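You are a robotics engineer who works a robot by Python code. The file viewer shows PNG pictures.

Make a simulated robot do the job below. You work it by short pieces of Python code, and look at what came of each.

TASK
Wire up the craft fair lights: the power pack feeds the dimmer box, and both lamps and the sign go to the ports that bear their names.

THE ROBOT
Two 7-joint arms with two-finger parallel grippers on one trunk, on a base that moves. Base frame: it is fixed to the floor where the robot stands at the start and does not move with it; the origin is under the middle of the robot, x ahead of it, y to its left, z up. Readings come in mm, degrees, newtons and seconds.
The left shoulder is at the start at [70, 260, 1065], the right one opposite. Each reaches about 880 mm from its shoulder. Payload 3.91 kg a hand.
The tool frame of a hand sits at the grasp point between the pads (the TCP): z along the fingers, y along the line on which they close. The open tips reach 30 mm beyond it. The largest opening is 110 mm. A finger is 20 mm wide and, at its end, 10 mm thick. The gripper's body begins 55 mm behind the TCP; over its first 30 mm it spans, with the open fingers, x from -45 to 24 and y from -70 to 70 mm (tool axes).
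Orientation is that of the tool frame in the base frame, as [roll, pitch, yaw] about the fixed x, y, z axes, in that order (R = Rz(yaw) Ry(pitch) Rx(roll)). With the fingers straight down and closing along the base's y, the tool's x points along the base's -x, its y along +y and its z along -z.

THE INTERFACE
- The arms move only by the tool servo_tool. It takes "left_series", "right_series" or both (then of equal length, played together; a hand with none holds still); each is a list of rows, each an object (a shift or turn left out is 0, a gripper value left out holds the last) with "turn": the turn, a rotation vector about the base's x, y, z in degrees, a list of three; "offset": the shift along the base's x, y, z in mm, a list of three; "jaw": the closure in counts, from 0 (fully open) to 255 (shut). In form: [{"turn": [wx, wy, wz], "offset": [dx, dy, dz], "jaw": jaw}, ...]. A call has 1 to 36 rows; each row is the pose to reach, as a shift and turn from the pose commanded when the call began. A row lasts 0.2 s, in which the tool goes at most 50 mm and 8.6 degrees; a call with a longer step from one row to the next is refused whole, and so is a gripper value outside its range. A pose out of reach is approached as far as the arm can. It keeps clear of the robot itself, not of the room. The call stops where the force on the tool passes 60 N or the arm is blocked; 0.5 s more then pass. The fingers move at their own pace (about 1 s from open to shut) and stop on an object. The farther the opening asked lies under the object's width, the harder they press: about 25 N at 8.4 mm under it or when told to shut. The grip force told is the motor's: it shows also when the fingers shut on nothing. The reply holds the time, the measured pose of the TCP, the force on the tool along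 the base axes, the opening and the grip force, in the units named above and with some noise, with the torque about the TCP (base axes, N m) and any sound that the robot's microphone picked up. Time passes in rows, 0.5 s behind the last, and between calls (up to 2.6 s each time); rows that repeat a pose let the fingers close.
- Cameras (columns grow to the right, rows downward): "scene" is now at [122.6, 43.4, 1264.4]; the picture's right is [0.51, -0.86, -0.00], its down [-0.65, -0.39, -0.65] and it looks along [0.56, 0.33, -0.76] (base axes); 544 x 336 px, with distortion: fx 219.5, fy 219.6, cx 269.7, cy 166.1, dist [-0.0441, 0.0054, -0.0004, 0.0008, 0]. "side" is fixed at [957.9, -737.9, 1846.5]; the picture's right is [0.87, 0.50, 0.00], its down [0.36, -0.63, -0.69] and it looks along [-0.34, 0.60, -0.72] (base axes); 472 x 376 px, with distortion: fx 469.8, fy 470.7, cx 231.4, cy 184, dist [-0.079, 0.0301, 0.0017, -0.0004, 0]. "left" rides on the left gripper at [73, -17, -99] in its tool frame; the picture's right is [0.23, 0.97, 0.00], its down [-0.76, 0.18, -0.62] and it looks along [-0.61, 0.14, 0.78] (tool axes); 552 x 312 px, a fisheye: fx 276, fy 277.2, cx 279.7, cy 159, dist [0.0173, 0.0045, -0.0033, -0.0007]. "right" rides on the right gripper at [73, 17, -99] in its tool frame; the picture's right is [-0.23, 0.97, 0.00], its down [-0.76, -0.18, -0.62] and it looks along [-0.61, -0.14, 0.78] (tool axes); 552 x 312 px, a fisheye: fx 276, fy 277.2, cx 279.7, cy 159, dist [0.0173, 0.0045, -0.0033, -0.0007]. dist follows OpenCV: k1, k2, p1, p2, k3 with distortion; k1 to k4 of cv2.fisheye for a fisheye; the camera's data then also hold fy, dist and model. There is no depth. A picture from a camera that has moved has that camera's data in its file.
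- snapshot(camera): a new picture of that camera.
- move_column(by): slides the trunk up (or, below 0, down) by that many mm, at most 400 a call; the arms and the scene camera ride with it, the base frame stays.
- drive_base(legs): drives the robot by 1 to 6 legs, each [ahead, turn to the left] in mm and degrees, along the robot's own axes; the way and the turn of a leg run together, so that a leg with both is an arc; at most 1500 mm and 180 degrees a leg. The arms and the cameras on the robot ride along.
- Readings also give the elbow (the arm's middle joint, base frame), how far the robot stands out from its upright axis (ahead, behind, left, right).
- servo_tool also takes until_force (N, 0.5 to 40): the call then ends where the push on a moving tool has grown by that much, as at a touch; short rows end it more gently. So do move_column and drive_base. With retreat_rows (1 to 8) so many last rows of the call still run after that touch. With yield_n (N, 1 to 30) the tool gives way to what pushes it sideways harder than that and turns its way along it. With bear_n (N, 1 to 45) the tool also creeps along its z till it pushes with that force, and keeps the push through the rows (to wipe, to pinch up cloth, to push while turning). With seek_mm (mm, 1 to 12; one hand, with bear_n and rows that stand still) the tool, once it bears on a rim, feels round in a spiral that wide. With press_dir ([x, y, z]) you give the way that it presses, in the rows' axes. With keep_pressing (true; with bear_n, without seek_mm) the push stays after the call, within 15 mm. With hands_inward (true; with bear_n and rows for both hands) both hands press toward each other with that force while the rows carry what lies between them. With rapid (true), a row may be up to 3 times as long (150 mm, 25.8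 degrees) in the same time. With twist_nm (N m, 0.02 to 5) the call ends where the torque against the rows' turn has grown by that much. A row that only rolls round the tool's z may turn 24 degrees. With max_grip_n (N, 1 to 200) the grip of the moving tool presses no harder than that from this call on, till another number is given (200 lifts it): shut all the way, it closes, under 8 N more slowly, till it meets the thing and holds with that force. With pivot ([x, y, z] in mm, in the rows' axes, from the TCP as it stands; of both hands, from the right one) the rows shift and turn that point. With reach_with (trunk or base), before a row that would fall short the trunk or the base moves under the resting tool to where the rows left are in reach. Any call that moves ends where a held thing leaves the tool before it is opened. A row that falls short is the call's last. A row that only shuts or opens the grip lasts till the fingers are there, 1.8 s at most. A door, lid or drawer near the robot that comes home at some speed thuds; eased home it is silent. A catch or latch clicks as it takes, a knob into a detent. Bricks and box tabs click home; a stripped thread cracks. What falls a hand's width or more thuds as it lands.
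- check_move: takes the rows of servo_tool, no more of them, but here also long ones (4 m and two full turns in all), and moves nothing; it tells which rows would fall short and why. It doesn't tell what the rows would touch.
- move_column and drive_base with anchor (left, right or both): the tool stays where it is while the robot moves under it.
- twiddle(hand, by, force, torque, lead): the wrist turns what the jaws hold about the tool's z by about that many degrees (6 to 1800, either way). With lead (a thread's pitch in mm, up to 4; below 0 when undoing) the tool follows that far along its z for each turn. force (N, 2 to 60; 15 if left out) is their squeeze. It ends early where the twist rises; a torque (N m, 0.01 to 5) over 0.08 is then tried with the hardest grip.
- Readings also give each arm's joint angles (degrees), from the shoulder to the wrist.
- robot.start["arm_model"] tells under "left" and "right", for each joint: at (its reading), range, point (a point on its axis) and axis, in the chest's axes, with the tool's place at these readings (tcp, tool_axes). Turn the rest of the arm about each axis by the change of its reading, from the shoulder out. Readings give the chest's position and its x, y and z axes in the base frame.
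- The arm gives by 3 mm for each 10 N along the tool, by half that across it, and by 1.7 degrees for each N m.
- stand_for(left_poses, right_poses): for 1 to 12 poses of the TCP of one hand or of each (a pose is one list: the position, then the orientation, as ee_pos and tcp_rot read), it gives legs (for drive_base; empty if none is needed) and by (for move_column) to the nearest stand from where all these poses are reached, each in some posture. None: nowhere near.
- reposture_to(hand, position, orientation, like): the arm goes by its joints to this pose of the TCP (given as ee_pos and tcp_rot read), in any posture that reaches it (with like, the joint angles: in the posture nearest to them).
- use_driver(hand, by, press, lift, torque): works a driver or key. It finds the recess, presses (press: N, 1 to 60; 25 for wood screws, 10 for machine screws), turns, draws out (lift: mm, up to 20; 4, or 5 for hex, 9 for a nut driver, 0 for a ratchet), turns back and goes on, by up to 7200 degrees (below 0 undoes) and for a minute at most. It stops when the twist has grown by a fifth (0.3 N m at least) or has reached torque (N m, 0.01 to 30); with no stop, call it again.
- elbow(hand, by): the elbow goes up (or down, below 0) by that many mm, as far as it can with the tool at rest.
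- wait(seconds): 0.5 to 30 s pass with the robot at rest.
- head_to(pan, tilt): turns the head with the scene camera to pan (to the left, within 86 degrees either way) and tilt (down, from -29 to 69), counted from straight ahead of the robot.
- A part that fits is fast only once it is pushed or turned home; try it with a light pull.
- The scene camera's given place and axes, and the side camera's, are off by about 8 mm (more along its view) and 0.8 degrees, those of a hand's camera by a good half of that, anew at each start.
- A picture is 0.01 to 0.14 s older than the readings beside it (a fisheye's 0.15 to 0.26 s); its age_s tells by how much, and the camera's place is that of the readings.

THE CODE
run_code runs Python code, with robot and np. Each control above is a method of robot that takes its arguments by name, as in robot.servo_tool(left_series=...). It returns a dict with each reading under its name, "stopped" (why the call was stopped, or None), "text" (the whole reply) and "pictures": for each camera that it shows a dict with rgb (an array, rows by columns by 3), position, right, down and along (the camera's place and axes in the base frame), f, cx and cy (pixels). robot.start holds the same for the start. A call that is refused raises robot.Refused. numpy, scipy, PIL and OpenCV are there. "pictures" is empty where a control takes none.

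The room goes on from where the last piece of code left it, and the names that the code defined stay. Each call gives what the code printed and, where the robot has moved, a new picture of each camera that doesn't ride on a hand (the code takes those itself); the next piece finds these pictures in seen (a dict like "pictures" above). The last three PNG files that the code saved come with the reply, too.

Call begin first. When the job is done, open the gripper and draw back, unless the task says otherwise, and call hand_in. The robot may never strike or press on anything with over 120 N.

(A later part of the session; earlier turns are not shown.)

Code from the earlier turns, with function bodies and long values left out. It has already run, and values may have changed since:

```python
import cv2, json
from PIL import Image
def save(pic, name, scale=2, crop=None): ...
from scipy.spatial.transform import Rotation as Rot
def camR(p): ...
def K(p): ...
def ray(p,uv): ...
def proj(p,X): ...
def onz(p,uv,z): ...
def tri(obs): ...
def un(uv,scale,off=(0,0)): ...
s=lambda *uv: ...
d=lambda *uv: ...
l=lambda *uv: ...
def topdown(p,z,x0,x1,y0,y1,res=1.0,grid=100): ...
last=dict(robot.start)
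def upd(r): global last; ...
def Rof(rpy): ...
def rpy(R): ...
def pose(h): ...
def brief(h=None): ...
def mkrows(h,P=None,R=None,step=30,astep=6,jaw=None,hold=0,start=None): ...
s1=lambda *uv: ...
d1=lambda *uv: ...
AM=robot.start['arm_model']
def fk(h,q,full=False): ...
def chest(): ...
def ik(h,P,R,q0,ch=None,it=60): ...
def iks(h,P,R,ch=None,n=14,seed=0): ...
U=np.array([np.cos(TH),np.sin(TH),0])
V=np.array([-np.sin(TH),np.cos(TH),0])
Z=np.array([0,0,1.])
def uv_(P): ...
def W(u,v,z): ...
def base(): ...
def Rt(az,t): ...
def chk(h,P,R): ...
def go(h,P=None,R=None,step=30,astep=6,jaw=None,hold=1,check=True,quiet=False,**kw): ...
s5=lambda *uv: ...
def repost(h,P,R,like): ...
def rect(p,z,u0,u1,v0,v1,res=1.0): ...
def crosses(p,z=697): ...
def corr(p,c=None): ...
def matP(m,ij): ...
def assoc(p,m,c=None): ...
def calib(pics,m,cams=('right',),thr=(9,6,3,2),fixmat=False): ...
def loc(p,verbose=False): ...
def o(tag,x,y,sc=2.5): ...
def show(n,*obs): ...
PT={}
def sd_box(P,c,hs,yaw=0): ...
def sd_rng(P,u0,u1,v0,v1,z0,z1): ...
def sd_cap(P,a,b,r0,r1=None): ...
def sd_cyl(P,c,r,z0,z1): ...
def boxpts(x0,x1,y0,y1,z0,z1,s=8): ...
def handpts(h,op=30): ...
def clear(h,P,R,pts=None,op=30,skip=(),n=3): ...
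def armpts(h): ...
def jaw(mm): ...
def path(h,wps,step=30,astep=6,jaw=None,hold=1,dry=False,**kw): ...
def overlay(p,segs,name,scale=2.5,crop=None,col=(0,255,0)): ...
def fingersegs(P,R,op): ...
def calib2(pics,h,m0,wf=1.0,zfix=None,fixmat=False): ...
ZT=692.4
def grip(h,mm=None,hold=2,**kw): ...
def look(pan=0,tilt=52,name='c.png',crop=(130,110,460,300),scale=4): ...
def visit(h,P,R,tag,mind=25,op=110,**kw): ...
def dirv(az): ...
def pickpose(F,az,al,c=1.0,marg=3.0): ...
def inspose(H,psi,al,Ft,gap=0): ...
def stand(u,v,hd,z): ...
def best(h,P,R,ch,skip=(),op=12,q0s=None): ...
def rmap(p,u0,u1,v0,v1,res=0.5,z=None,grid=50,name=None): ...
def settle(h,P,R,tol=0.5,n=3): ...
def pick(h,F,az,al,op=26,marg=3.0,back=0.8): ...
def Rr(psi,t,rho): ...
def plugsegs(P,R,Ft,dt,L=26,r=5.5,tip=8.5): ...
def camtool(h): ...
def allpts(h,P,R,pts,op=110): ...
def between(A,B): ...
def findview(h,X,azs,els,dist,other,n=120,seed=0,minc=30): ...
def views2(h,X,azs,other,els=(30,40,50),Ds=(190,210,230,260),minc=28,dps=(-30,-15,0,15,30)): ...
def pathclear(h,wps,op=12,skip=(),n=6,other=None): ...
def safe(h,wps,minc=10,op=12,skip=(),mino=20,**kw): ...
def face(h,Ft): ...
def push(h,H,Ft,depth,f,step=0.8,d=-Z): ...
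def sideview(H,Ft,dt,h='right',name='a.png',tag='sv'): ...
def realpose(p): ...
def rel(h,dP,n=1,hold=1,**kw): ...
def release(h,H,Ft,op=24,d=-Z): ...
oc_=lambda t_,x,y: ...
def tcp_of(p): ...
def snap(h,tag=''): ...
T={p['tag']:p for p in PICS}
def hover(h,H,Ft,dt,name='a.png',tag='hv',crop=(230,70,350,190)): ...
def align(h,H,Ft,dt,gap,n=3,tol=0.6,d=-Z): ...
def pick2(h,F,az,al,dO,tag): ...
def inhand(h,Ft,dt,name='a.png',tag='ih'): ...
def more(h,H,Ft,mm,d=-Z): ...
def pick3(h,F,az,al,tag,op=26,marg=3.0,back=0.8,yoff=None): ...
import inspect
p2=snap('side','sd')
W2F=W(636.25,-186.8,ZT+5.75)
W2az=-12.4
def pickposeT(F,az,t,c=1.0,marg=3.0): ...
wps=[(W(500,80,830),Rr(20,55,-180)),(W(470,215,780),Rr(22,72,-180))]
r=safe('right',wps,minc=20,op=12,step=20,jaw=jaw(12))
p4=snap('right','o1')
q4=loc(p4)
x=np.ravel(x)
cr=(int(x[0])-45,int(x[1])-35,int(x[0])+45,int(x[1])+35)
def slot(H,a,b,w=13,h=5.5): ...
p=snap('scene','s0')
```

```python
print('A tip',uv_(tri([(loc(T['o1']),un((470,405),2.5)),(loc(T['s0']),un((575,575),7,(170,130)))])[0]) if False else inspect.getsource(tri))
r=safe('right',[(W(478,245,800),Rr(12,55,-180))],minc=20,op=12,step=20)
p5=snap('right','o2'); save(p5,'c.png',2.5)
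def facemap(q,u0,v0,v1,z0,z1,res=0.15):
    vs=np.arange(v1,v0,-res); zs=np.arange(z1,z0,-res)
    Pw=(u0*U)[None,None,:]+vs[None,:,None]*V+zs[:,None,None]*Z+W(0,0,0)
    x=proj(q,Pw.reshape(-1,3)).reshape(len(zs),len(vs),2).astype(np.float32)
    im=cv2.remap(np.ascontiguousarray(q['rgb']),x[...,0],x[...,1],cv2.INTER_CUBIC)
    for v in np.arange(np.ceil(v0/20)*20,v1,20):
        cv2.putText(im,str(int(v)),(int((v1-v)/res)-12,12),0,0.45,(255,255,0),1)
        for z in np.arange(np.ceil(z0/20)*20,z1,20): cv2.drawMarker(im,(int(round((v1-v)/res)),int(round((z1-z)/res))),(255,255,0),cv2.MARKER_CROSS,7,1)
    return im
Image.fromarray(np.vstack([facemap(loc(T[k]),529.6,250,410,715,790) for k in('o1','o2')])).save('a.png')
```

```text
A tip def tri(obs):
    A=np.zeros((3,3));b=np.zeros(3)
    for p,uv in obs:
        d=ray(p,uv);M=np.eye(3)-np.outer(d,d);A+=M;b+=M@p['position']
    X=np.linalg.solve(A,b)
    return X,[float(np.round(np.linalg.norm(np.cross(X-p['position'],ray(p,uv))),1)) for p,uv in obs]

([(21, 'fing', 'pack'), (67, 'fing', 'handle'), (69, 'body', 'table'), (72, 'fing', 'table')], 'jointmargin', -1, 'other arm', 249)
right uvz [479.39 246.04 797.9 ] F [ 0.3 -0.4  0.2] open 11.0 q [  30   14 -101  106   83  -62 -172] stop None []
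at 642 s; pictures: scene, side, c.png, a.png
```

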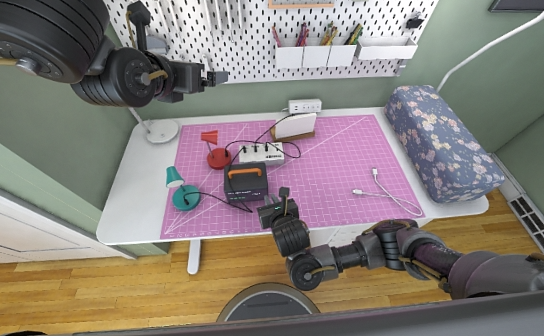

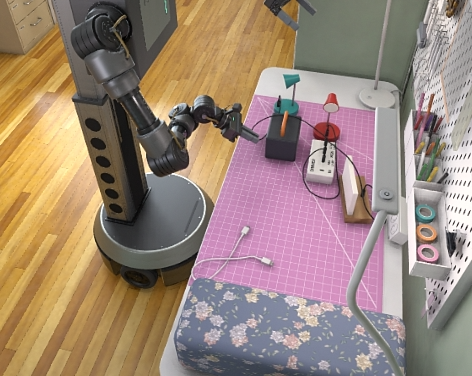

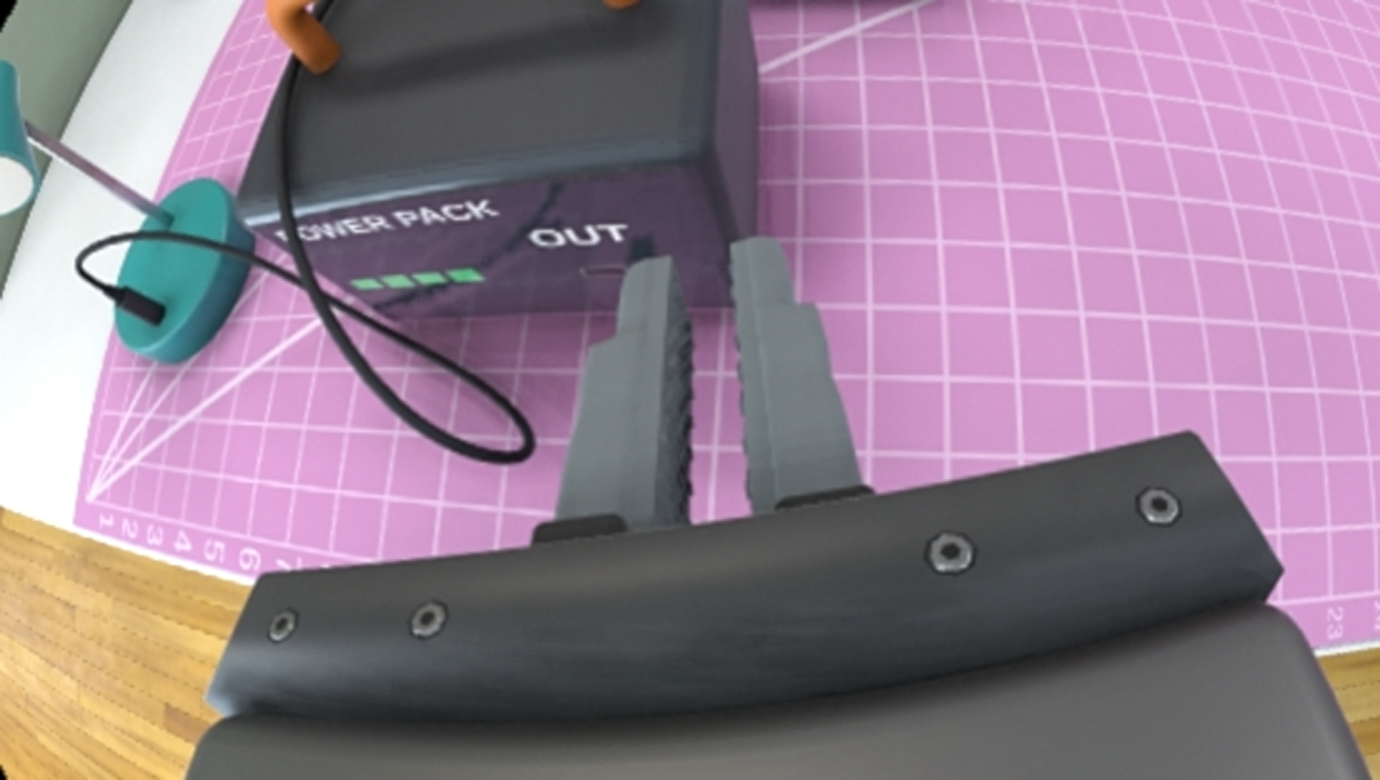

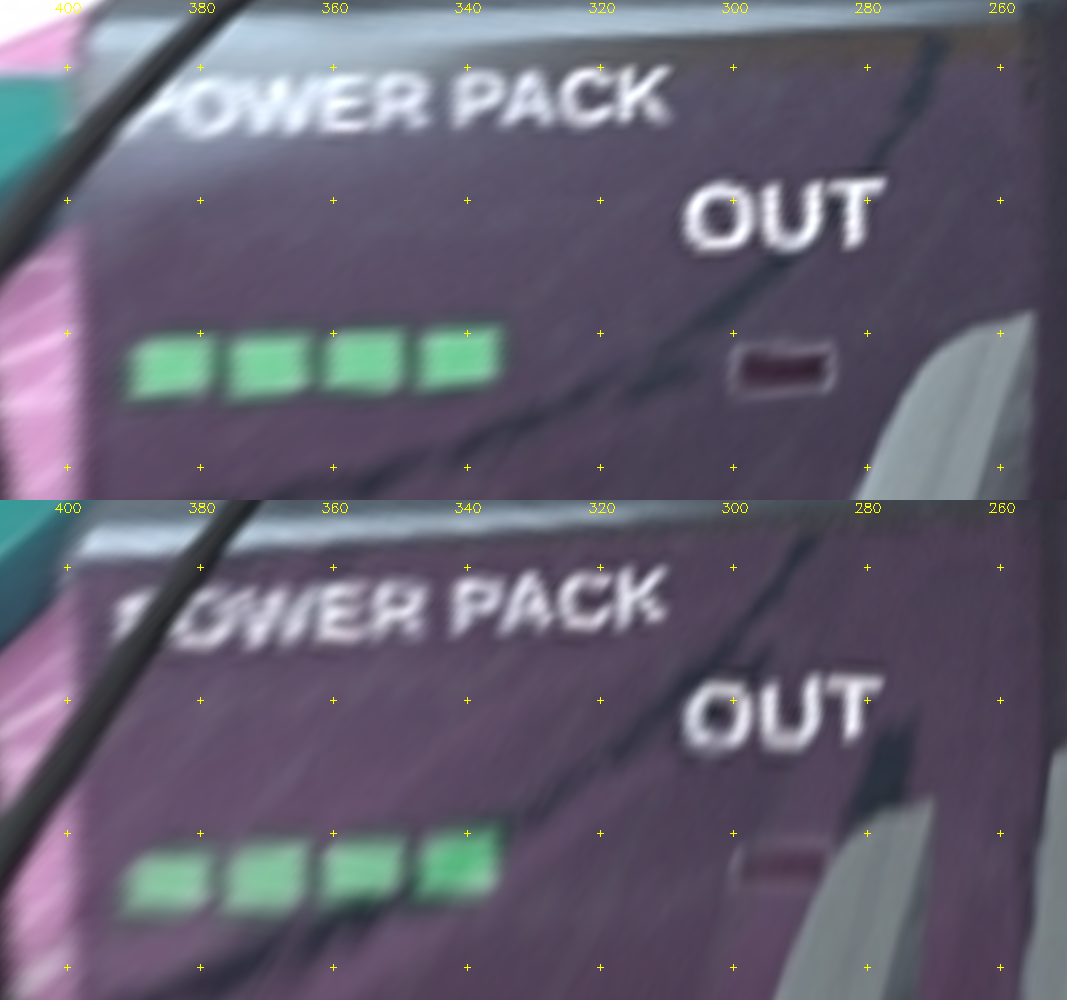

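```python
PT['OUT']=W(529.9,292.6,734.3); AZO=2.0
X,res=tri([(loc(T['o1']),un((472,402),2.5)),(loc(T['o2']),un((530,440),2.5))]); print('A tip',uv_(X),res)
r=safe('right',[(W(465,200,800),Rr(22,68,-180)),(W(500,80,830),Rr(20,55,-180)),(W(560,-100,830),Rr(5,45,-180))],minc=18,op=12,step=20)
```

```text
A tip [480.63 313.75 722.73] [1.5, 1.5]
([(23, 'fing', 'pack'), (69, 'fing', 'handle'), (81, 'fing', 'table'), (86, 'body', 'table')], 'jointmargin', 0, 'other arm', 257)
right uvz [ 557.7 -100.6  832.5] F [ 0.4  0.  -0.7] open 11.0 q [  58   66 -101  112   -5  -43  -86] stop None []
at 646 s; pictures: scene, side
```

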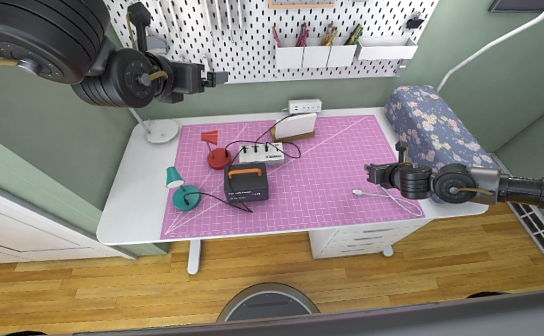

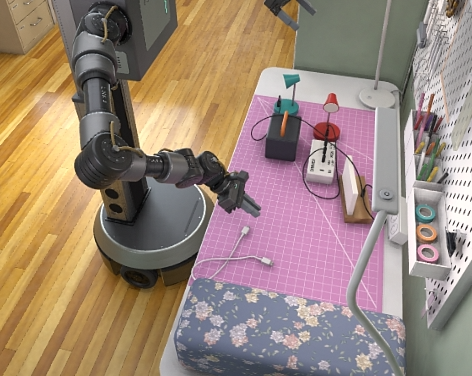

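```python
tW=45
def wsegs(P,R,Ft,dt,L=25.6,w=16.4,th=11.5,tip=9,tw=12.0,tt=4.5):
    y=np.array([0,1.,0]); n=np.cross(y,dt); out=[]
    def box(a,b,w,th):
        for s in(a,b): out.append(np.array([Ft+s*dt+sy*w/2*y+sn*th/2*n for sy,sn in[(1,1),(1,-1),(-1,-1),(-1,1),(1,1)]])@R.T+P)
        for sy,sn in[(1,1),(1,-1),(-1,-1),(-1,1)]: out.append(np.array([Ft+s*dt+sy*w/2*y+sn*th/2*n for s in(a,b)])@R.T+P)
    box(-L,0,w,th); box(0,tip,tw,tt); return out
P,R_,Ft,dt=pickposeT(W2F,W2az,tW,marg=3.5)
r=safe('right',[(P+60*Z,R_),(P+25*Z,R_)],minc=15,op=30,step=20,skip=[('fing','table')],jaw=jaw(32))
p3=snap('right','g3'); q3=loc(p3); print(len(p3['X'])); cr=(230,50,350,170)
Image.fromarray(np.hstack([overlay(q3,[],None,6,cr),overlay(q3,wsegs(P,R_,Ft,dt),None,6,cr)])).save('a.png')
rmap(q3,580,680,-240,-140,0.1,ZT+11,grid=20,name='b.png')
```

```text
([(61, 'body', 'table'), (95, 'wrist', 'table'), (98, 'body', 'cushion'), (118, 'j5', 'cushion')], 'jointmargin', 34, 'other arm', 410)
right uvz [ 606.97 -179.64  745.5 ] F [-0.1 -0.1 -0.2] open 31.1 q [  53   57 -101   88    0  -40  -74] stop None []
134
at 648 s; pictures: scene, side, a.png, b.png
```

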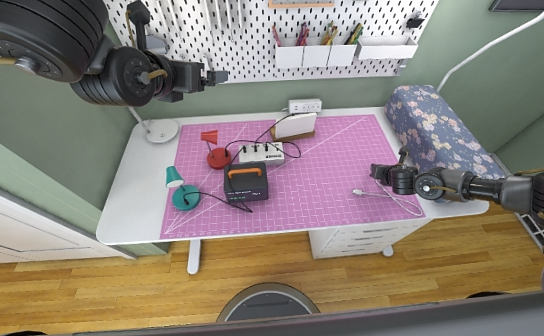

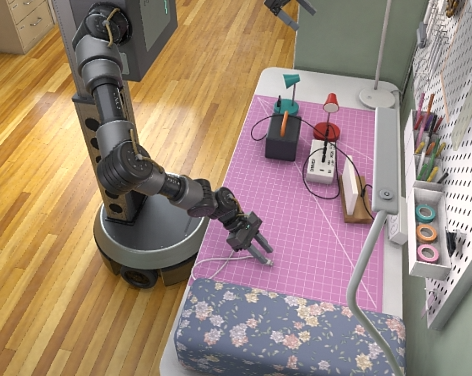

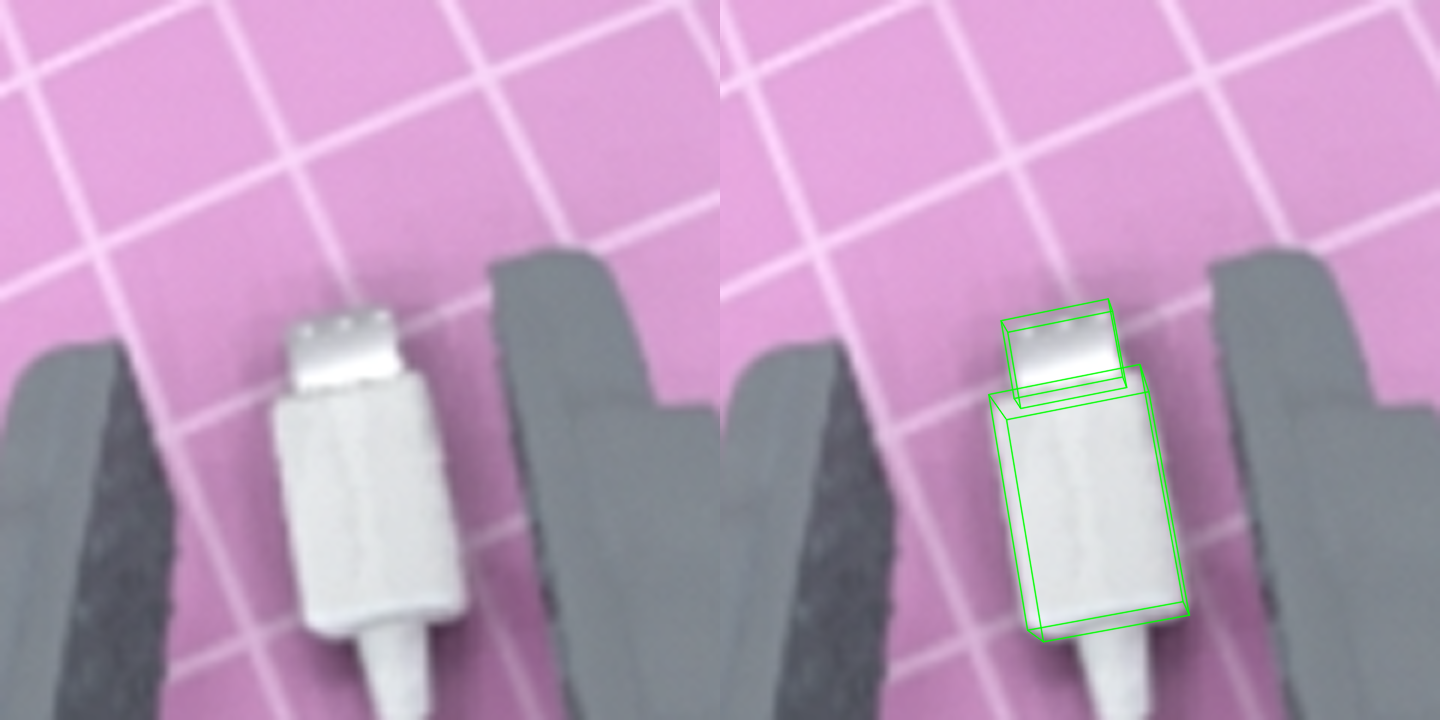

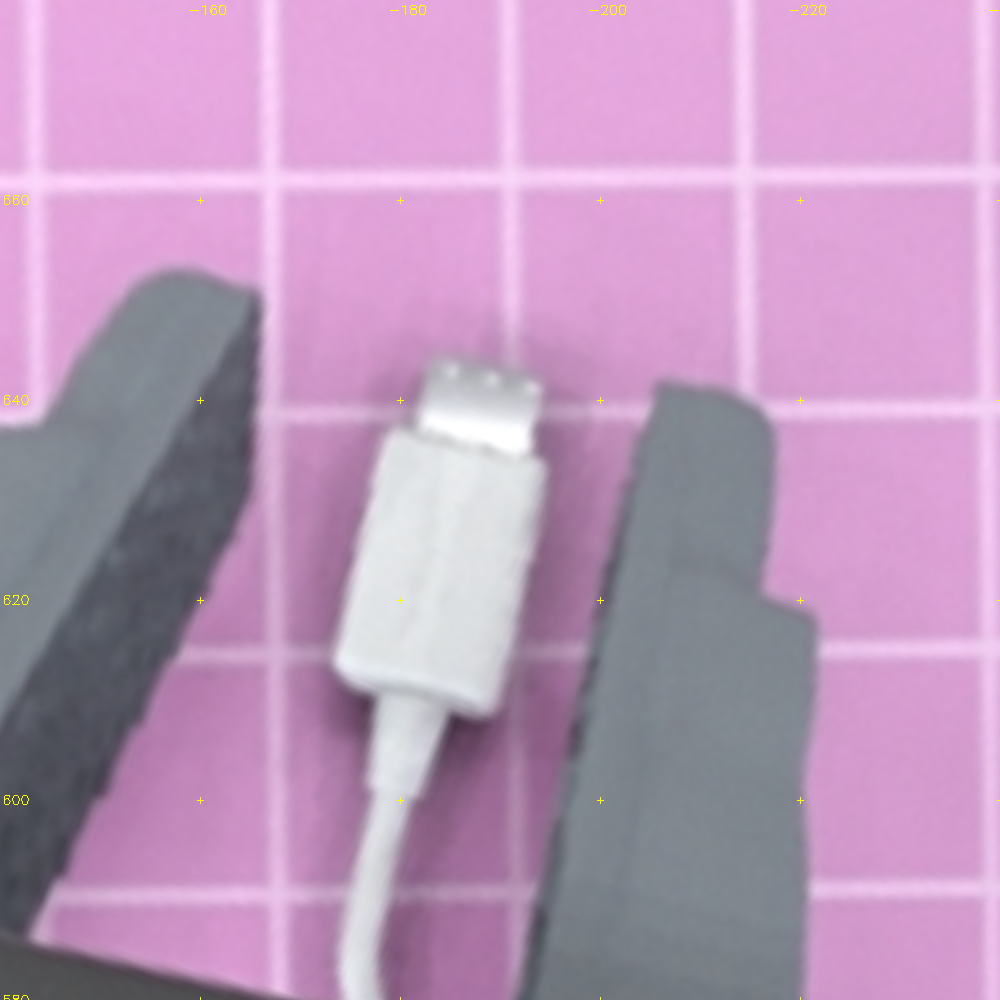

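```python
def pickW(h,P,R,F,tag,op=32,back=0.8):
    path(h,[(P+8*Z,R)],step=15,jaw=jaw(op))
    for i in range(3):
        p=snap(h,tag+'h'); Pr,Rr_=realpose(p); c=P+6*Z-Pr
        if np.linalg.norm(c[:2])<0.8: break
        rel(h,c,hold=2)
    print('hover err',uv_(c),len(p['X']),'rot err',Rot.from_matrix(Rr_@R.T).as_rotvec(degrees=True))
    r=upd(robot.servo_tool(**{h+'_series':mkrows(h,pose(h)[0]-14*Z,None,step=1.0)},until_force=2.0)); print('touch',bool(r['stopped']),pose(h)[0][2]-(P[2]-1))
    rel(h,back*Z); grip(h,hold=2)
    p=snap(h,tag); Pr,Rr_=realpose(p); Fc=Rr_.T@(F-Pr); print('Ft by camera',Fc,len(p['X']),'up in tool',Rr_.T@Z)
    return Fc,Rr_
W2F=W(635.9,-186.8,ZT+5.4)
P,R_,Ft,dt=pickposeT(W2F,W2az,tW,marg=3.5)
Ft,Rp=pickW('right',P,R_,W2F,'pW2'); Ft[1]=0.55; dt=Rp.T@dirv(W2az); print(dt); dt[1]=0; dt/=np.linalg.norm(dt)
def inhandW(h,Ft,dt,name,tag='ih',cr=(245,65,325,155),**kw):
    p=snap(h,tag); Image.fromarray(np.hstack([overlay(corr(p),[],None,9,cr),overlay(corr(p),wsegs(*p['tcp'],Ft,dt,**kw),None,9,cr)])).save(name); return p
inhandW('right',Ft,dt,'a.png',th=10.8)
rel('right',25*Z,n=3)
p3=inhandW('right',Ft,dt,'b.png',th=10.8)
```

```text
right uvz [ 605.   -179.61  730.2 ] F [-0.1  0.2  0.1] open 31.1 q [  52   56 -102   85    2  -39  -75] stop None []
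hover err [ 0.33 -0.59 -0.13] 107 rot err [-0.07 -0.04 -0.11]
touch True 0.21572875253809798
right open 15.8 gf 25.4 F [-0.1 -0.9  0.8] stop None
Ft by camera [ 6.41 -1.23 40.44] 105 up in tool [ 0.71  0.   -0.71]
[ 0.71 -0.    0.71]
at 655 s; pictures: scene, side, a.png, b.png
```

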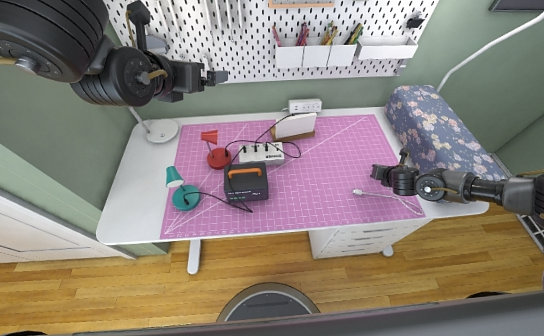

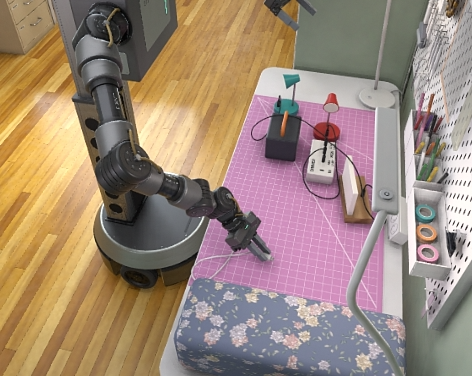

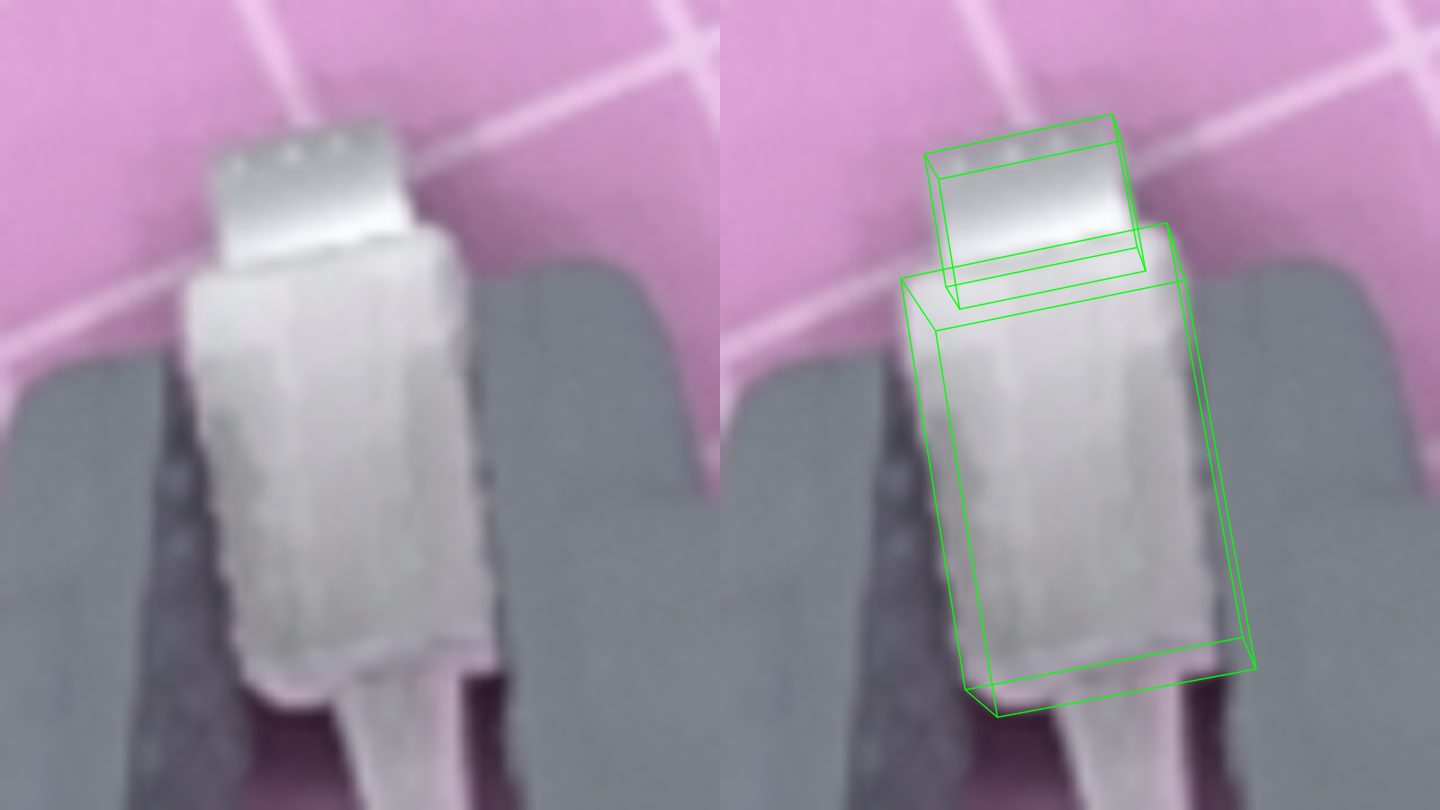

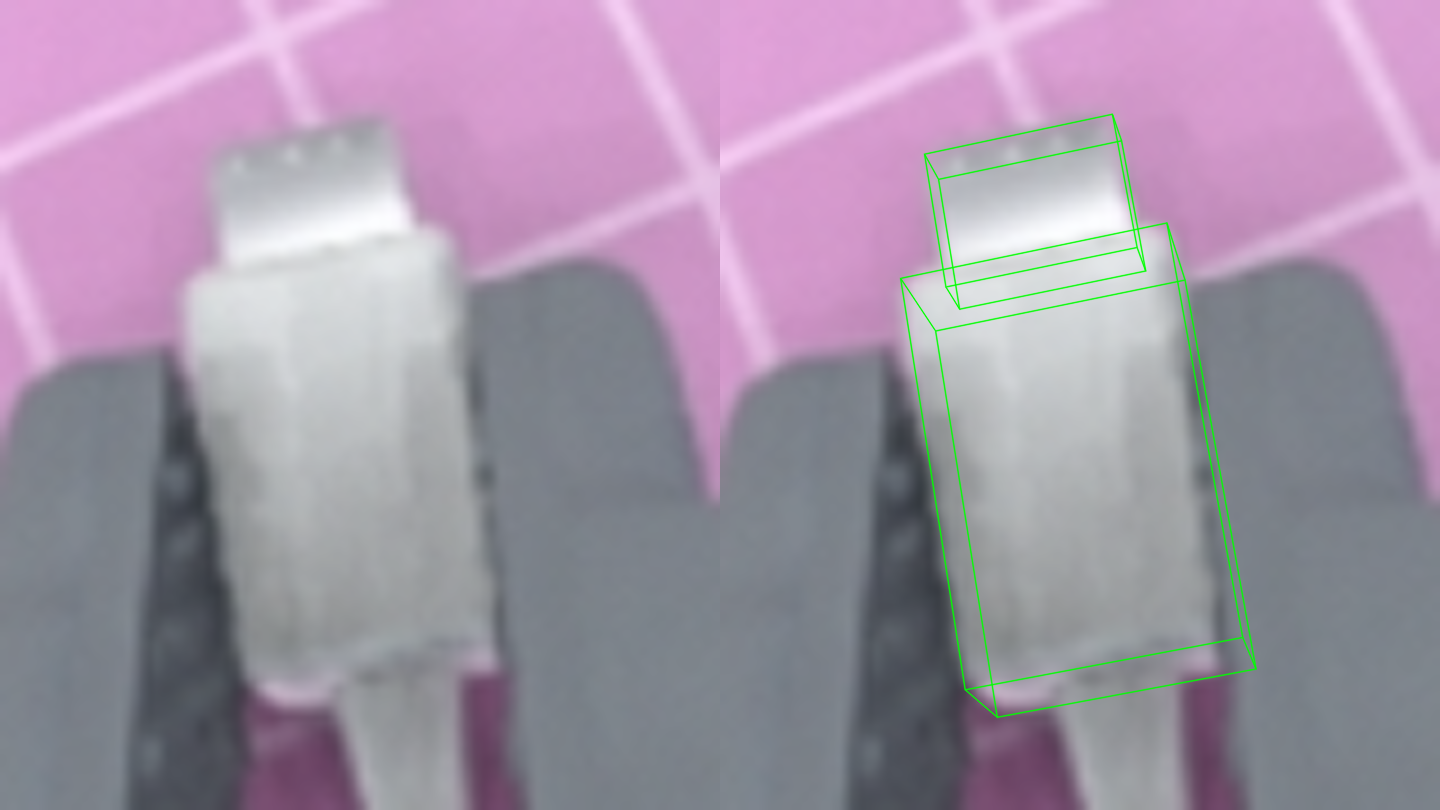

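```python
Rw=Rr(AZO,tW,-180)
r=safe('right',[(W(570,-170,790),Rr(-8,tW,-180)),(W(500,-100,800),Rw),(W(490,-20,800),Rw)],minc=20,step=15,skip=[('fing','table')])
p2=snap('side','sd'); save(p2,'a.png',7,(160,170,320,310))
r=safe('right',[(W(485,70,795),Rw)],minc=20,step=15)
p2=snap('side','sd'); save(p2,'b.png',7,(160,170,320,310))
p=snap('scene','s0'); save(p,'c.png',6,(230,140,450,250))
```

```text
([(69, 'body', 'table'), (100, 'body', 'cushion'), (102, 'wrist', 'table'), (121, 'j5', 'cushion')], 'jointmargin', 22, 'other arm', 410)
right uvz [489.33 -21.97 800.6 ] F [ 0.5  0.2 -0.1] open 15.8 q [  46   58 -105  122   25  -61 -105] stop None []
([(74, 'fing', 'table'), (110, 'body', 'table'), (143, 'wrist', 'table')], 'jointmargin', 22, 'other arm', 351)
right uvz [484.39  72.49 795.2 ] F [-0.1  0.6 -0.7] open 15.8 q [  44   39 -112  120   64  -73 -137] stop None []
at 660 s; pictures: scene, side, a.png, b.png, c.png
```

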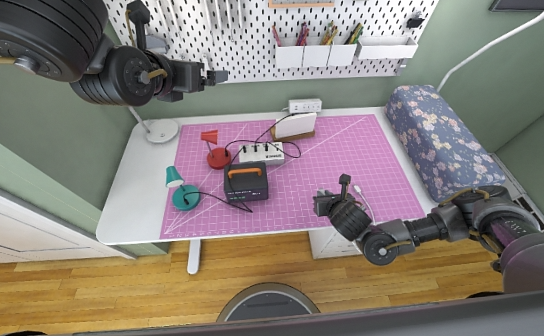

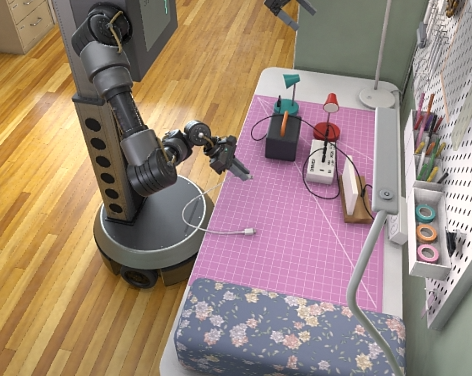

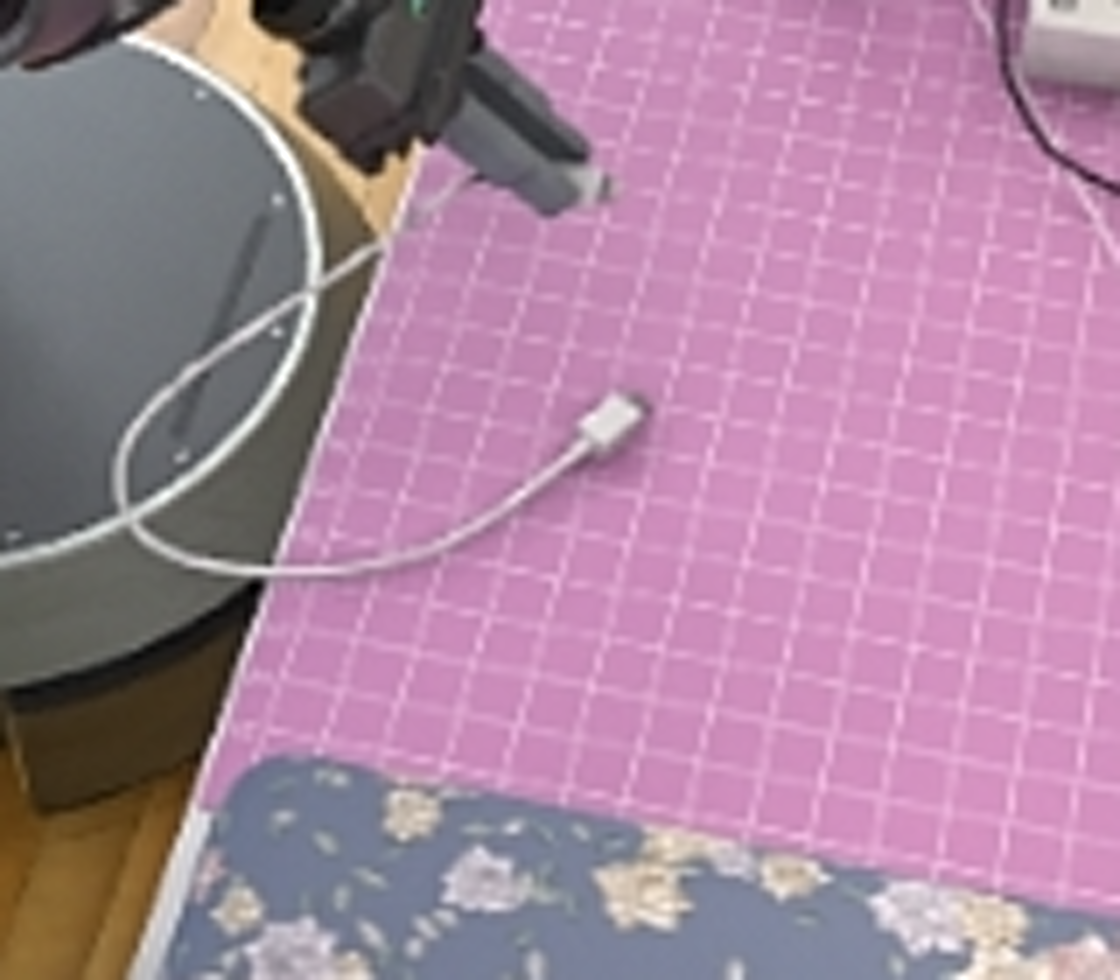

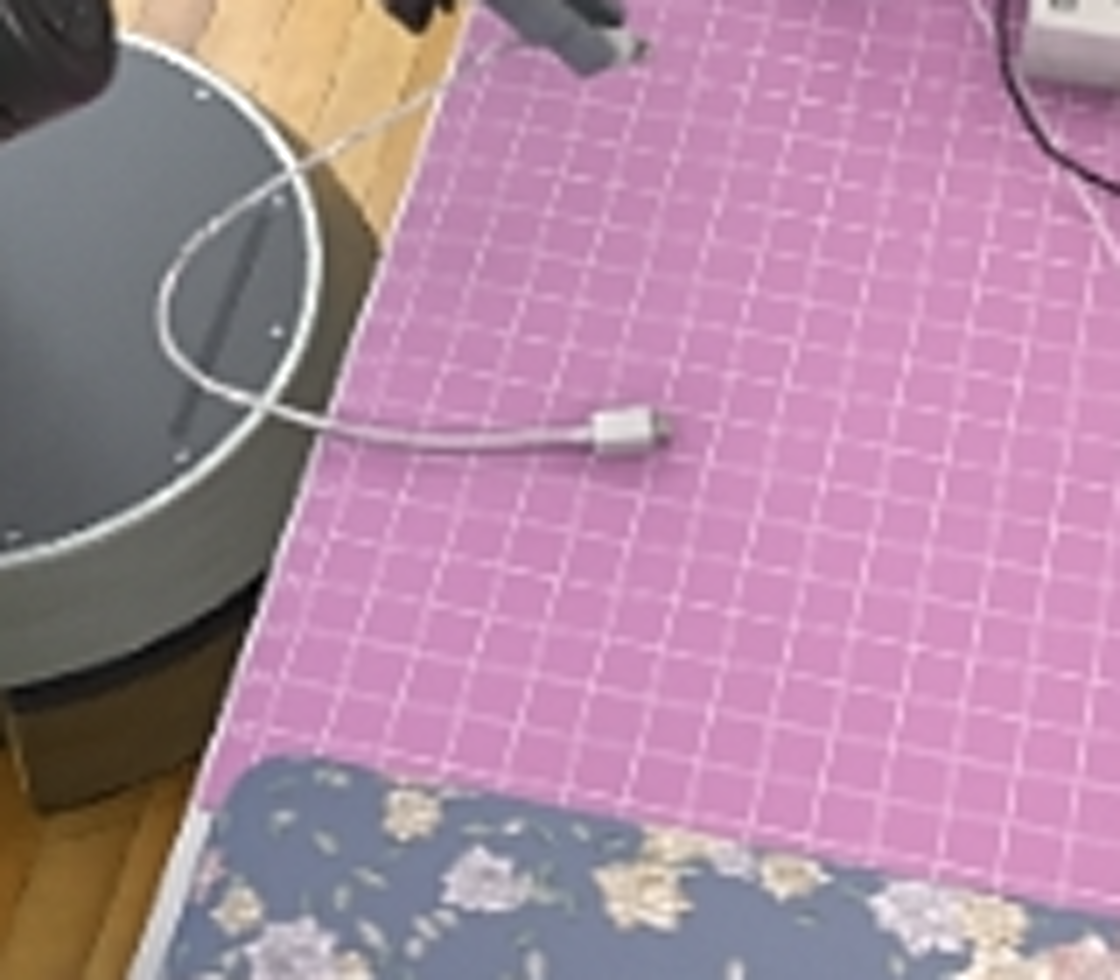

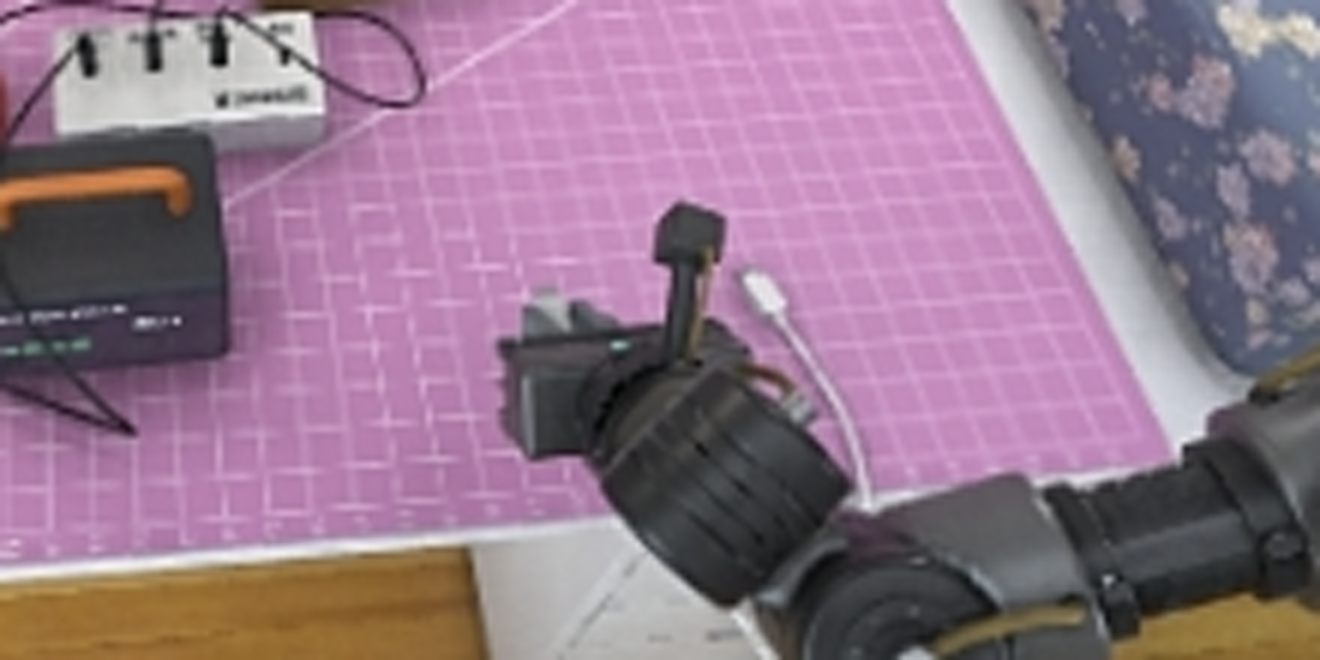

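```python
print(uv_(np.array(last['right_elbow'])))
r=upd(robot.elbow(hand='right',by=150)); print(r['stopped'],np.round(r['right_joint angles']),uv_(np.array(r['right_elbow'])),uv_(pose('right')[0]))
H=PT['OUT']; dO=dirv(AZO)
def outpose(gap,dz=0,dv=0): return H-gap*dO+dz*Z+dv*V-Rw@Ft,Rw
print(uv_(outpose(0)[0]))
print(pathclear('right',[outpose(40,25,-80),outpose(30,0,-40),outpose(26),outpose(0)],skip=[('fing','pack')],op=12))
```

```text
[ 313.61 -197.18 1003.5 ]
None [  70.   31. -146.  120.   51.  -77.  -96.] [ 413.6  -158.08 1098.7 ] [483.83  72.33 795.  ]
[496.78 291.99 758.36]
([(38, 'fing', 'table'), (56, 'body', 'pack'), (68, 'fing', 'handle'), (73, 'body', 'table')], 'jointmargin', -1, 'other arm', 228)
at 662 s; pictures: scene, side
```

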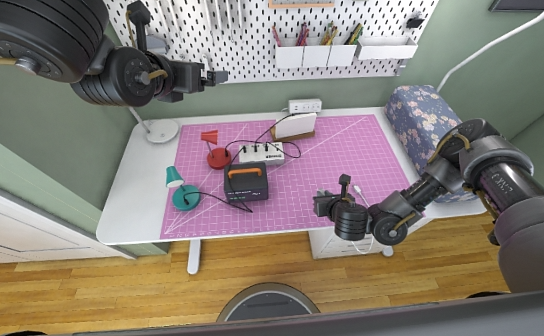

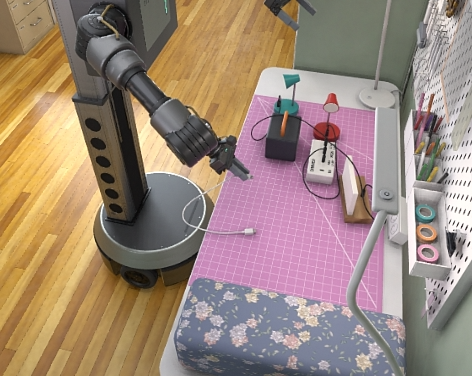

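```python
print(np.array(AM['right']['range']).tolist())
P,R=pose('right')
for seed in [last['right_joint angles'],[45,30,-90,110,-20,-70,-60],[50,10,-100,100,-20,-85,-60]]:
    for nm,(P_,R_) in [('here',(P,R)),('pre',outpose(40,25,-80)),('OUT',outpose(0))]:
        q_,e,m,pts=ik('right',P_,R_,np.array(seed,float),it=80); print(nm,q_.round(),round(e,1),round(m))
print(path('right',[outpose(40,25,-80),outpose(30,0,-40),outpose(26),outpose(0)],step=20,dry=True))
```

```text
[[-66.0, 170.0], [-23.0, 147.0], [-147.0, 147.0], [2.0, 144.0], [-84.0, 84.0], [-115.0, 115.0], [-172.0, 172.0]]
here [  39.   40. -105.  120.   60.  -71. -138.] 0.0 24
pre [  51.   21. -106.  114.  -17.  -92.  -59.] 0.0 23
OUT [  47.    9. -105.   96.    8.  -86.  -84.] 0.0 29
here [  82.   21. -147.  121.   -8.  -78.  -29.] 41.2 0
pre [ 46.  20. -97. 113. -36. -92. -49.] 0.0 23
OUT [  48.    8. -101.   96.  -20.  -85.  -61.] 0.0 30
here [  83.   17. -147.  121.  -30.  -78.   -6.] 21.5 0
pre [ 45.  20. -95. 113. -39. -92. -47.] 0.0 23
OUT [  49.    8. -100.   96.  -27.  -85.  -55.] 0.0 30
every row is in reach
at 662 s; pictures: scene, side
```

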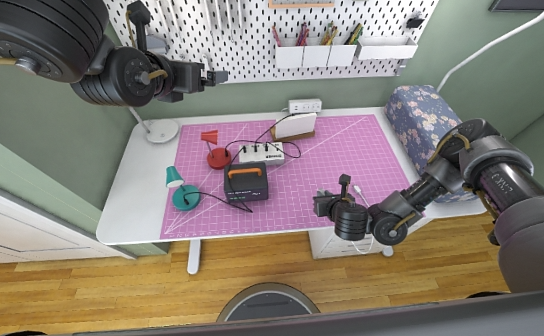

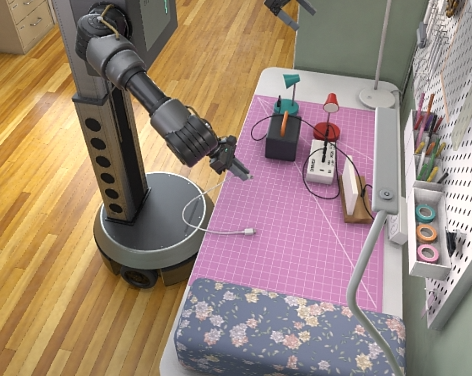

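```python
r=safe('right',[(W(470,150,790),Rw),outpose(35,10,-60)],minc=20,step=12,skip=[('fing','pack')])
p2=snap('side','sd'); save(p2,'b.png',6,(160,110,330,280))
p3=snap('right','g3'); save(p3,'c.png',2.5)
```

```text
([(48, 'fing', 'table'), (83, 'body', 'table'), (94, 'body', 'pack')], 'jointmargin', 0, 'other arm', 267)
right uvz [462.13 229.86 768.7 ] F [-0.2 -0.6  1. ] open 15.8 q [  56   12 -128  108   41  -91  -95] stop None []
at 665 s; pictures: scene, side, b.png, c.png
```

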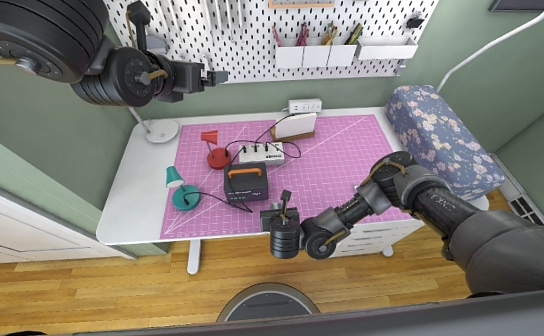

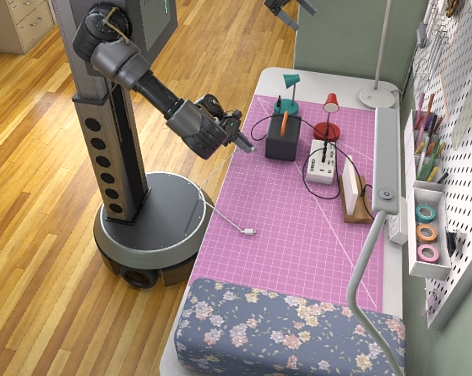

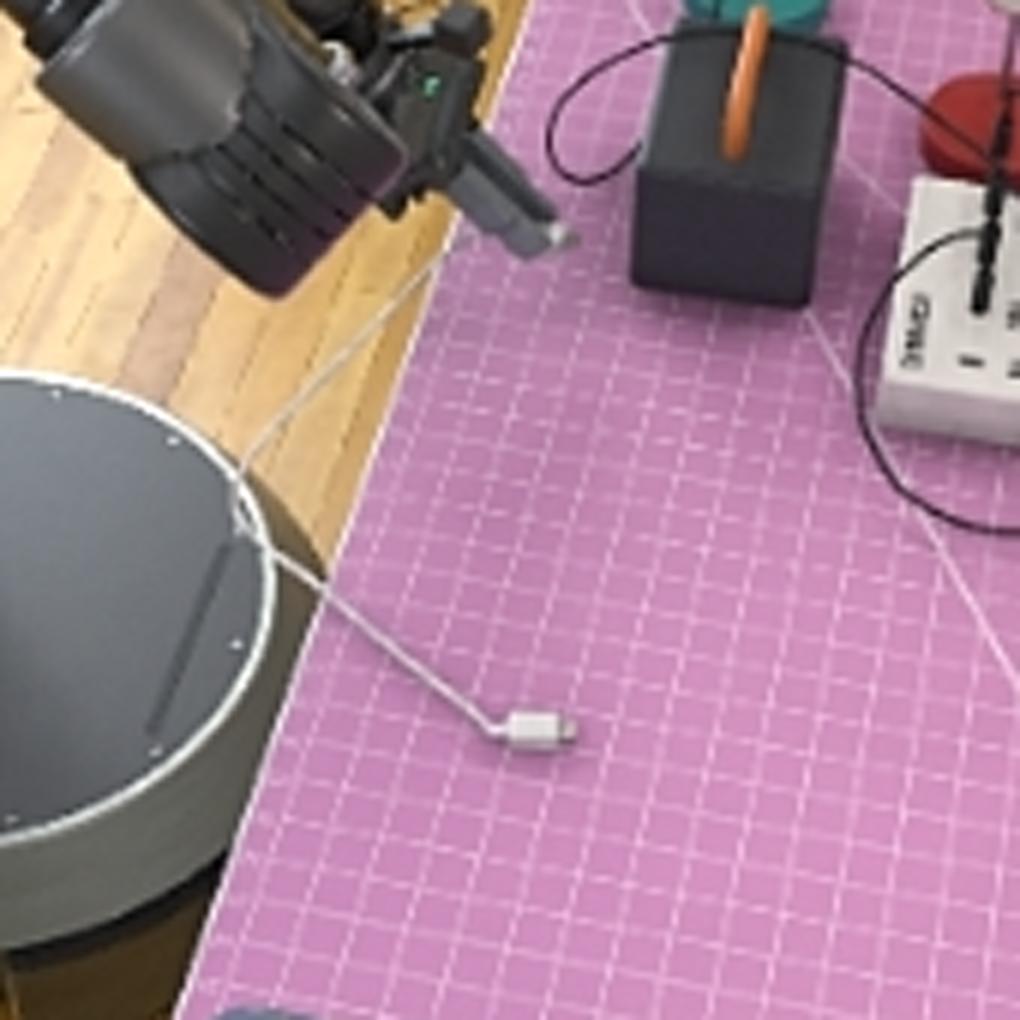

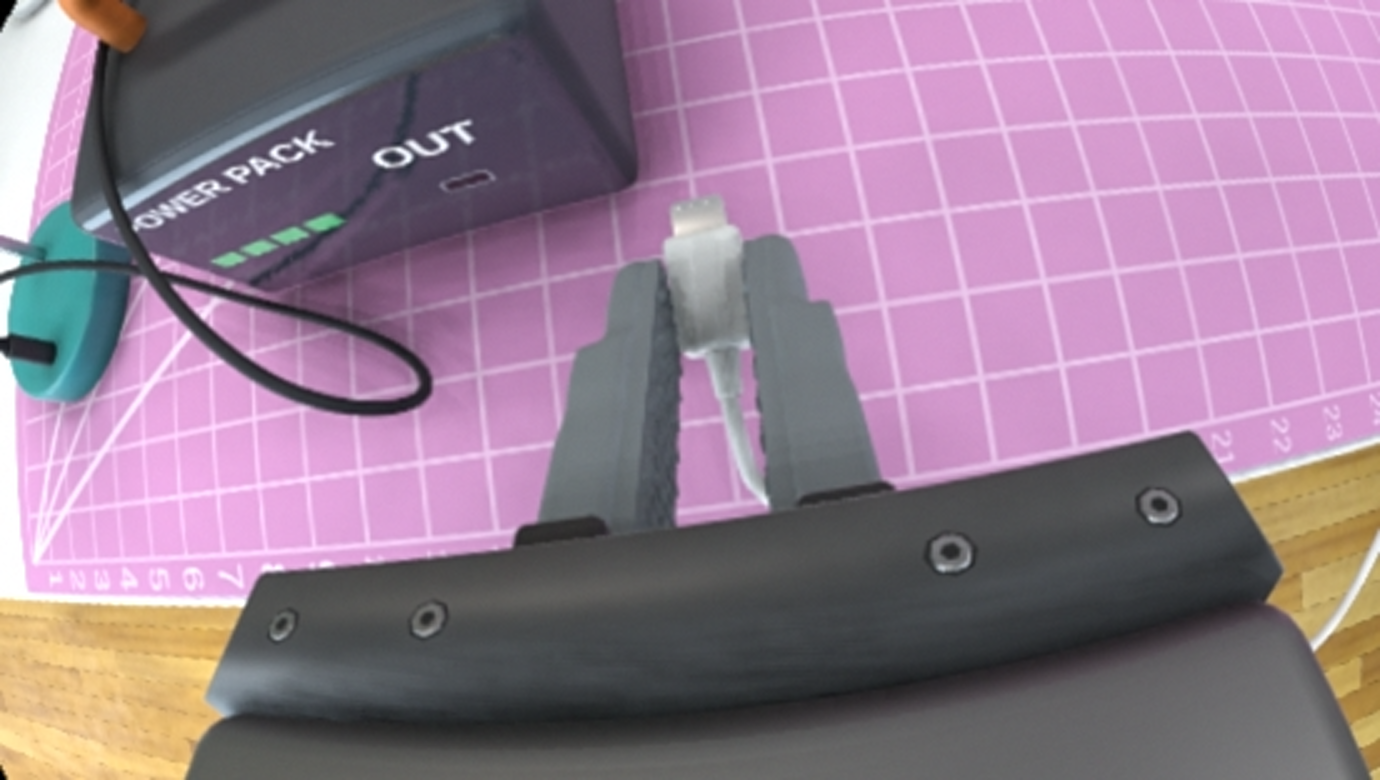

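```python
r=safe('right',[outpose(26,2,-20),outpose(24)],minc=20,step=8,skip=[('fing','pack')],hold=2)
def hoverW(h,H,Ft,dt,a,b,name='a.png',tag='hv',crop=(235,35,335,155),sc=7):
    p=snap(h,tag); Pr,Rr_=realpose(p); e=Pr+Rr_@Ft-H; e2=p['tcp'][0]+p['tcp'][1]@Ft-H
    print('n',len(p['X']),'face-hole real',uv_(e),'cam',uv_(e2),'read',uv_(face(h,Ft)-H),'axis',uv_(Rr_@dt)*57.3,'y',uv_(Rr_[:,1])*57.3)
    if name: Image.fromarray(np.hstack([overlay(loc(p),[],None,sc,crop),overlay(loc(p),wsegs(Pr,Rr_,Ft,dt,th=10.8)+[slot(H,a,b)],None,sc,crop)])).save(name)
    return e,p
e,p3=hoverW('right',H,Ft,dt,dirv(AZO+90),Z); save(p3,'c.png',2.5)
p2=snap('side','sd'); save(p2,'b.png',6,(160,110,330,280))
```

```text
([(38, 'fing', 'table'), (73, 'body', 'table'), (79, 'body', 'pack')], 'jointmargin', 25, 'other arm', 251)
right uvz [471.59 290.54 757.4 ] F [-0.3 -0.5  0.3] open 15.8 q [  49    7 -118   98   36  -89 -100] stop None []
n 77 face-hole real [-22.99  -0.15  -0.09] cam [-22.25  -1.34  -0.04] read [-25.02  -1.35  -0.73] axis [57.27  1.85  0.31] y [  1.85 -57.27  -0.21]
at 668 s; pictures: scene, side, a.png, c.png, b.png
```

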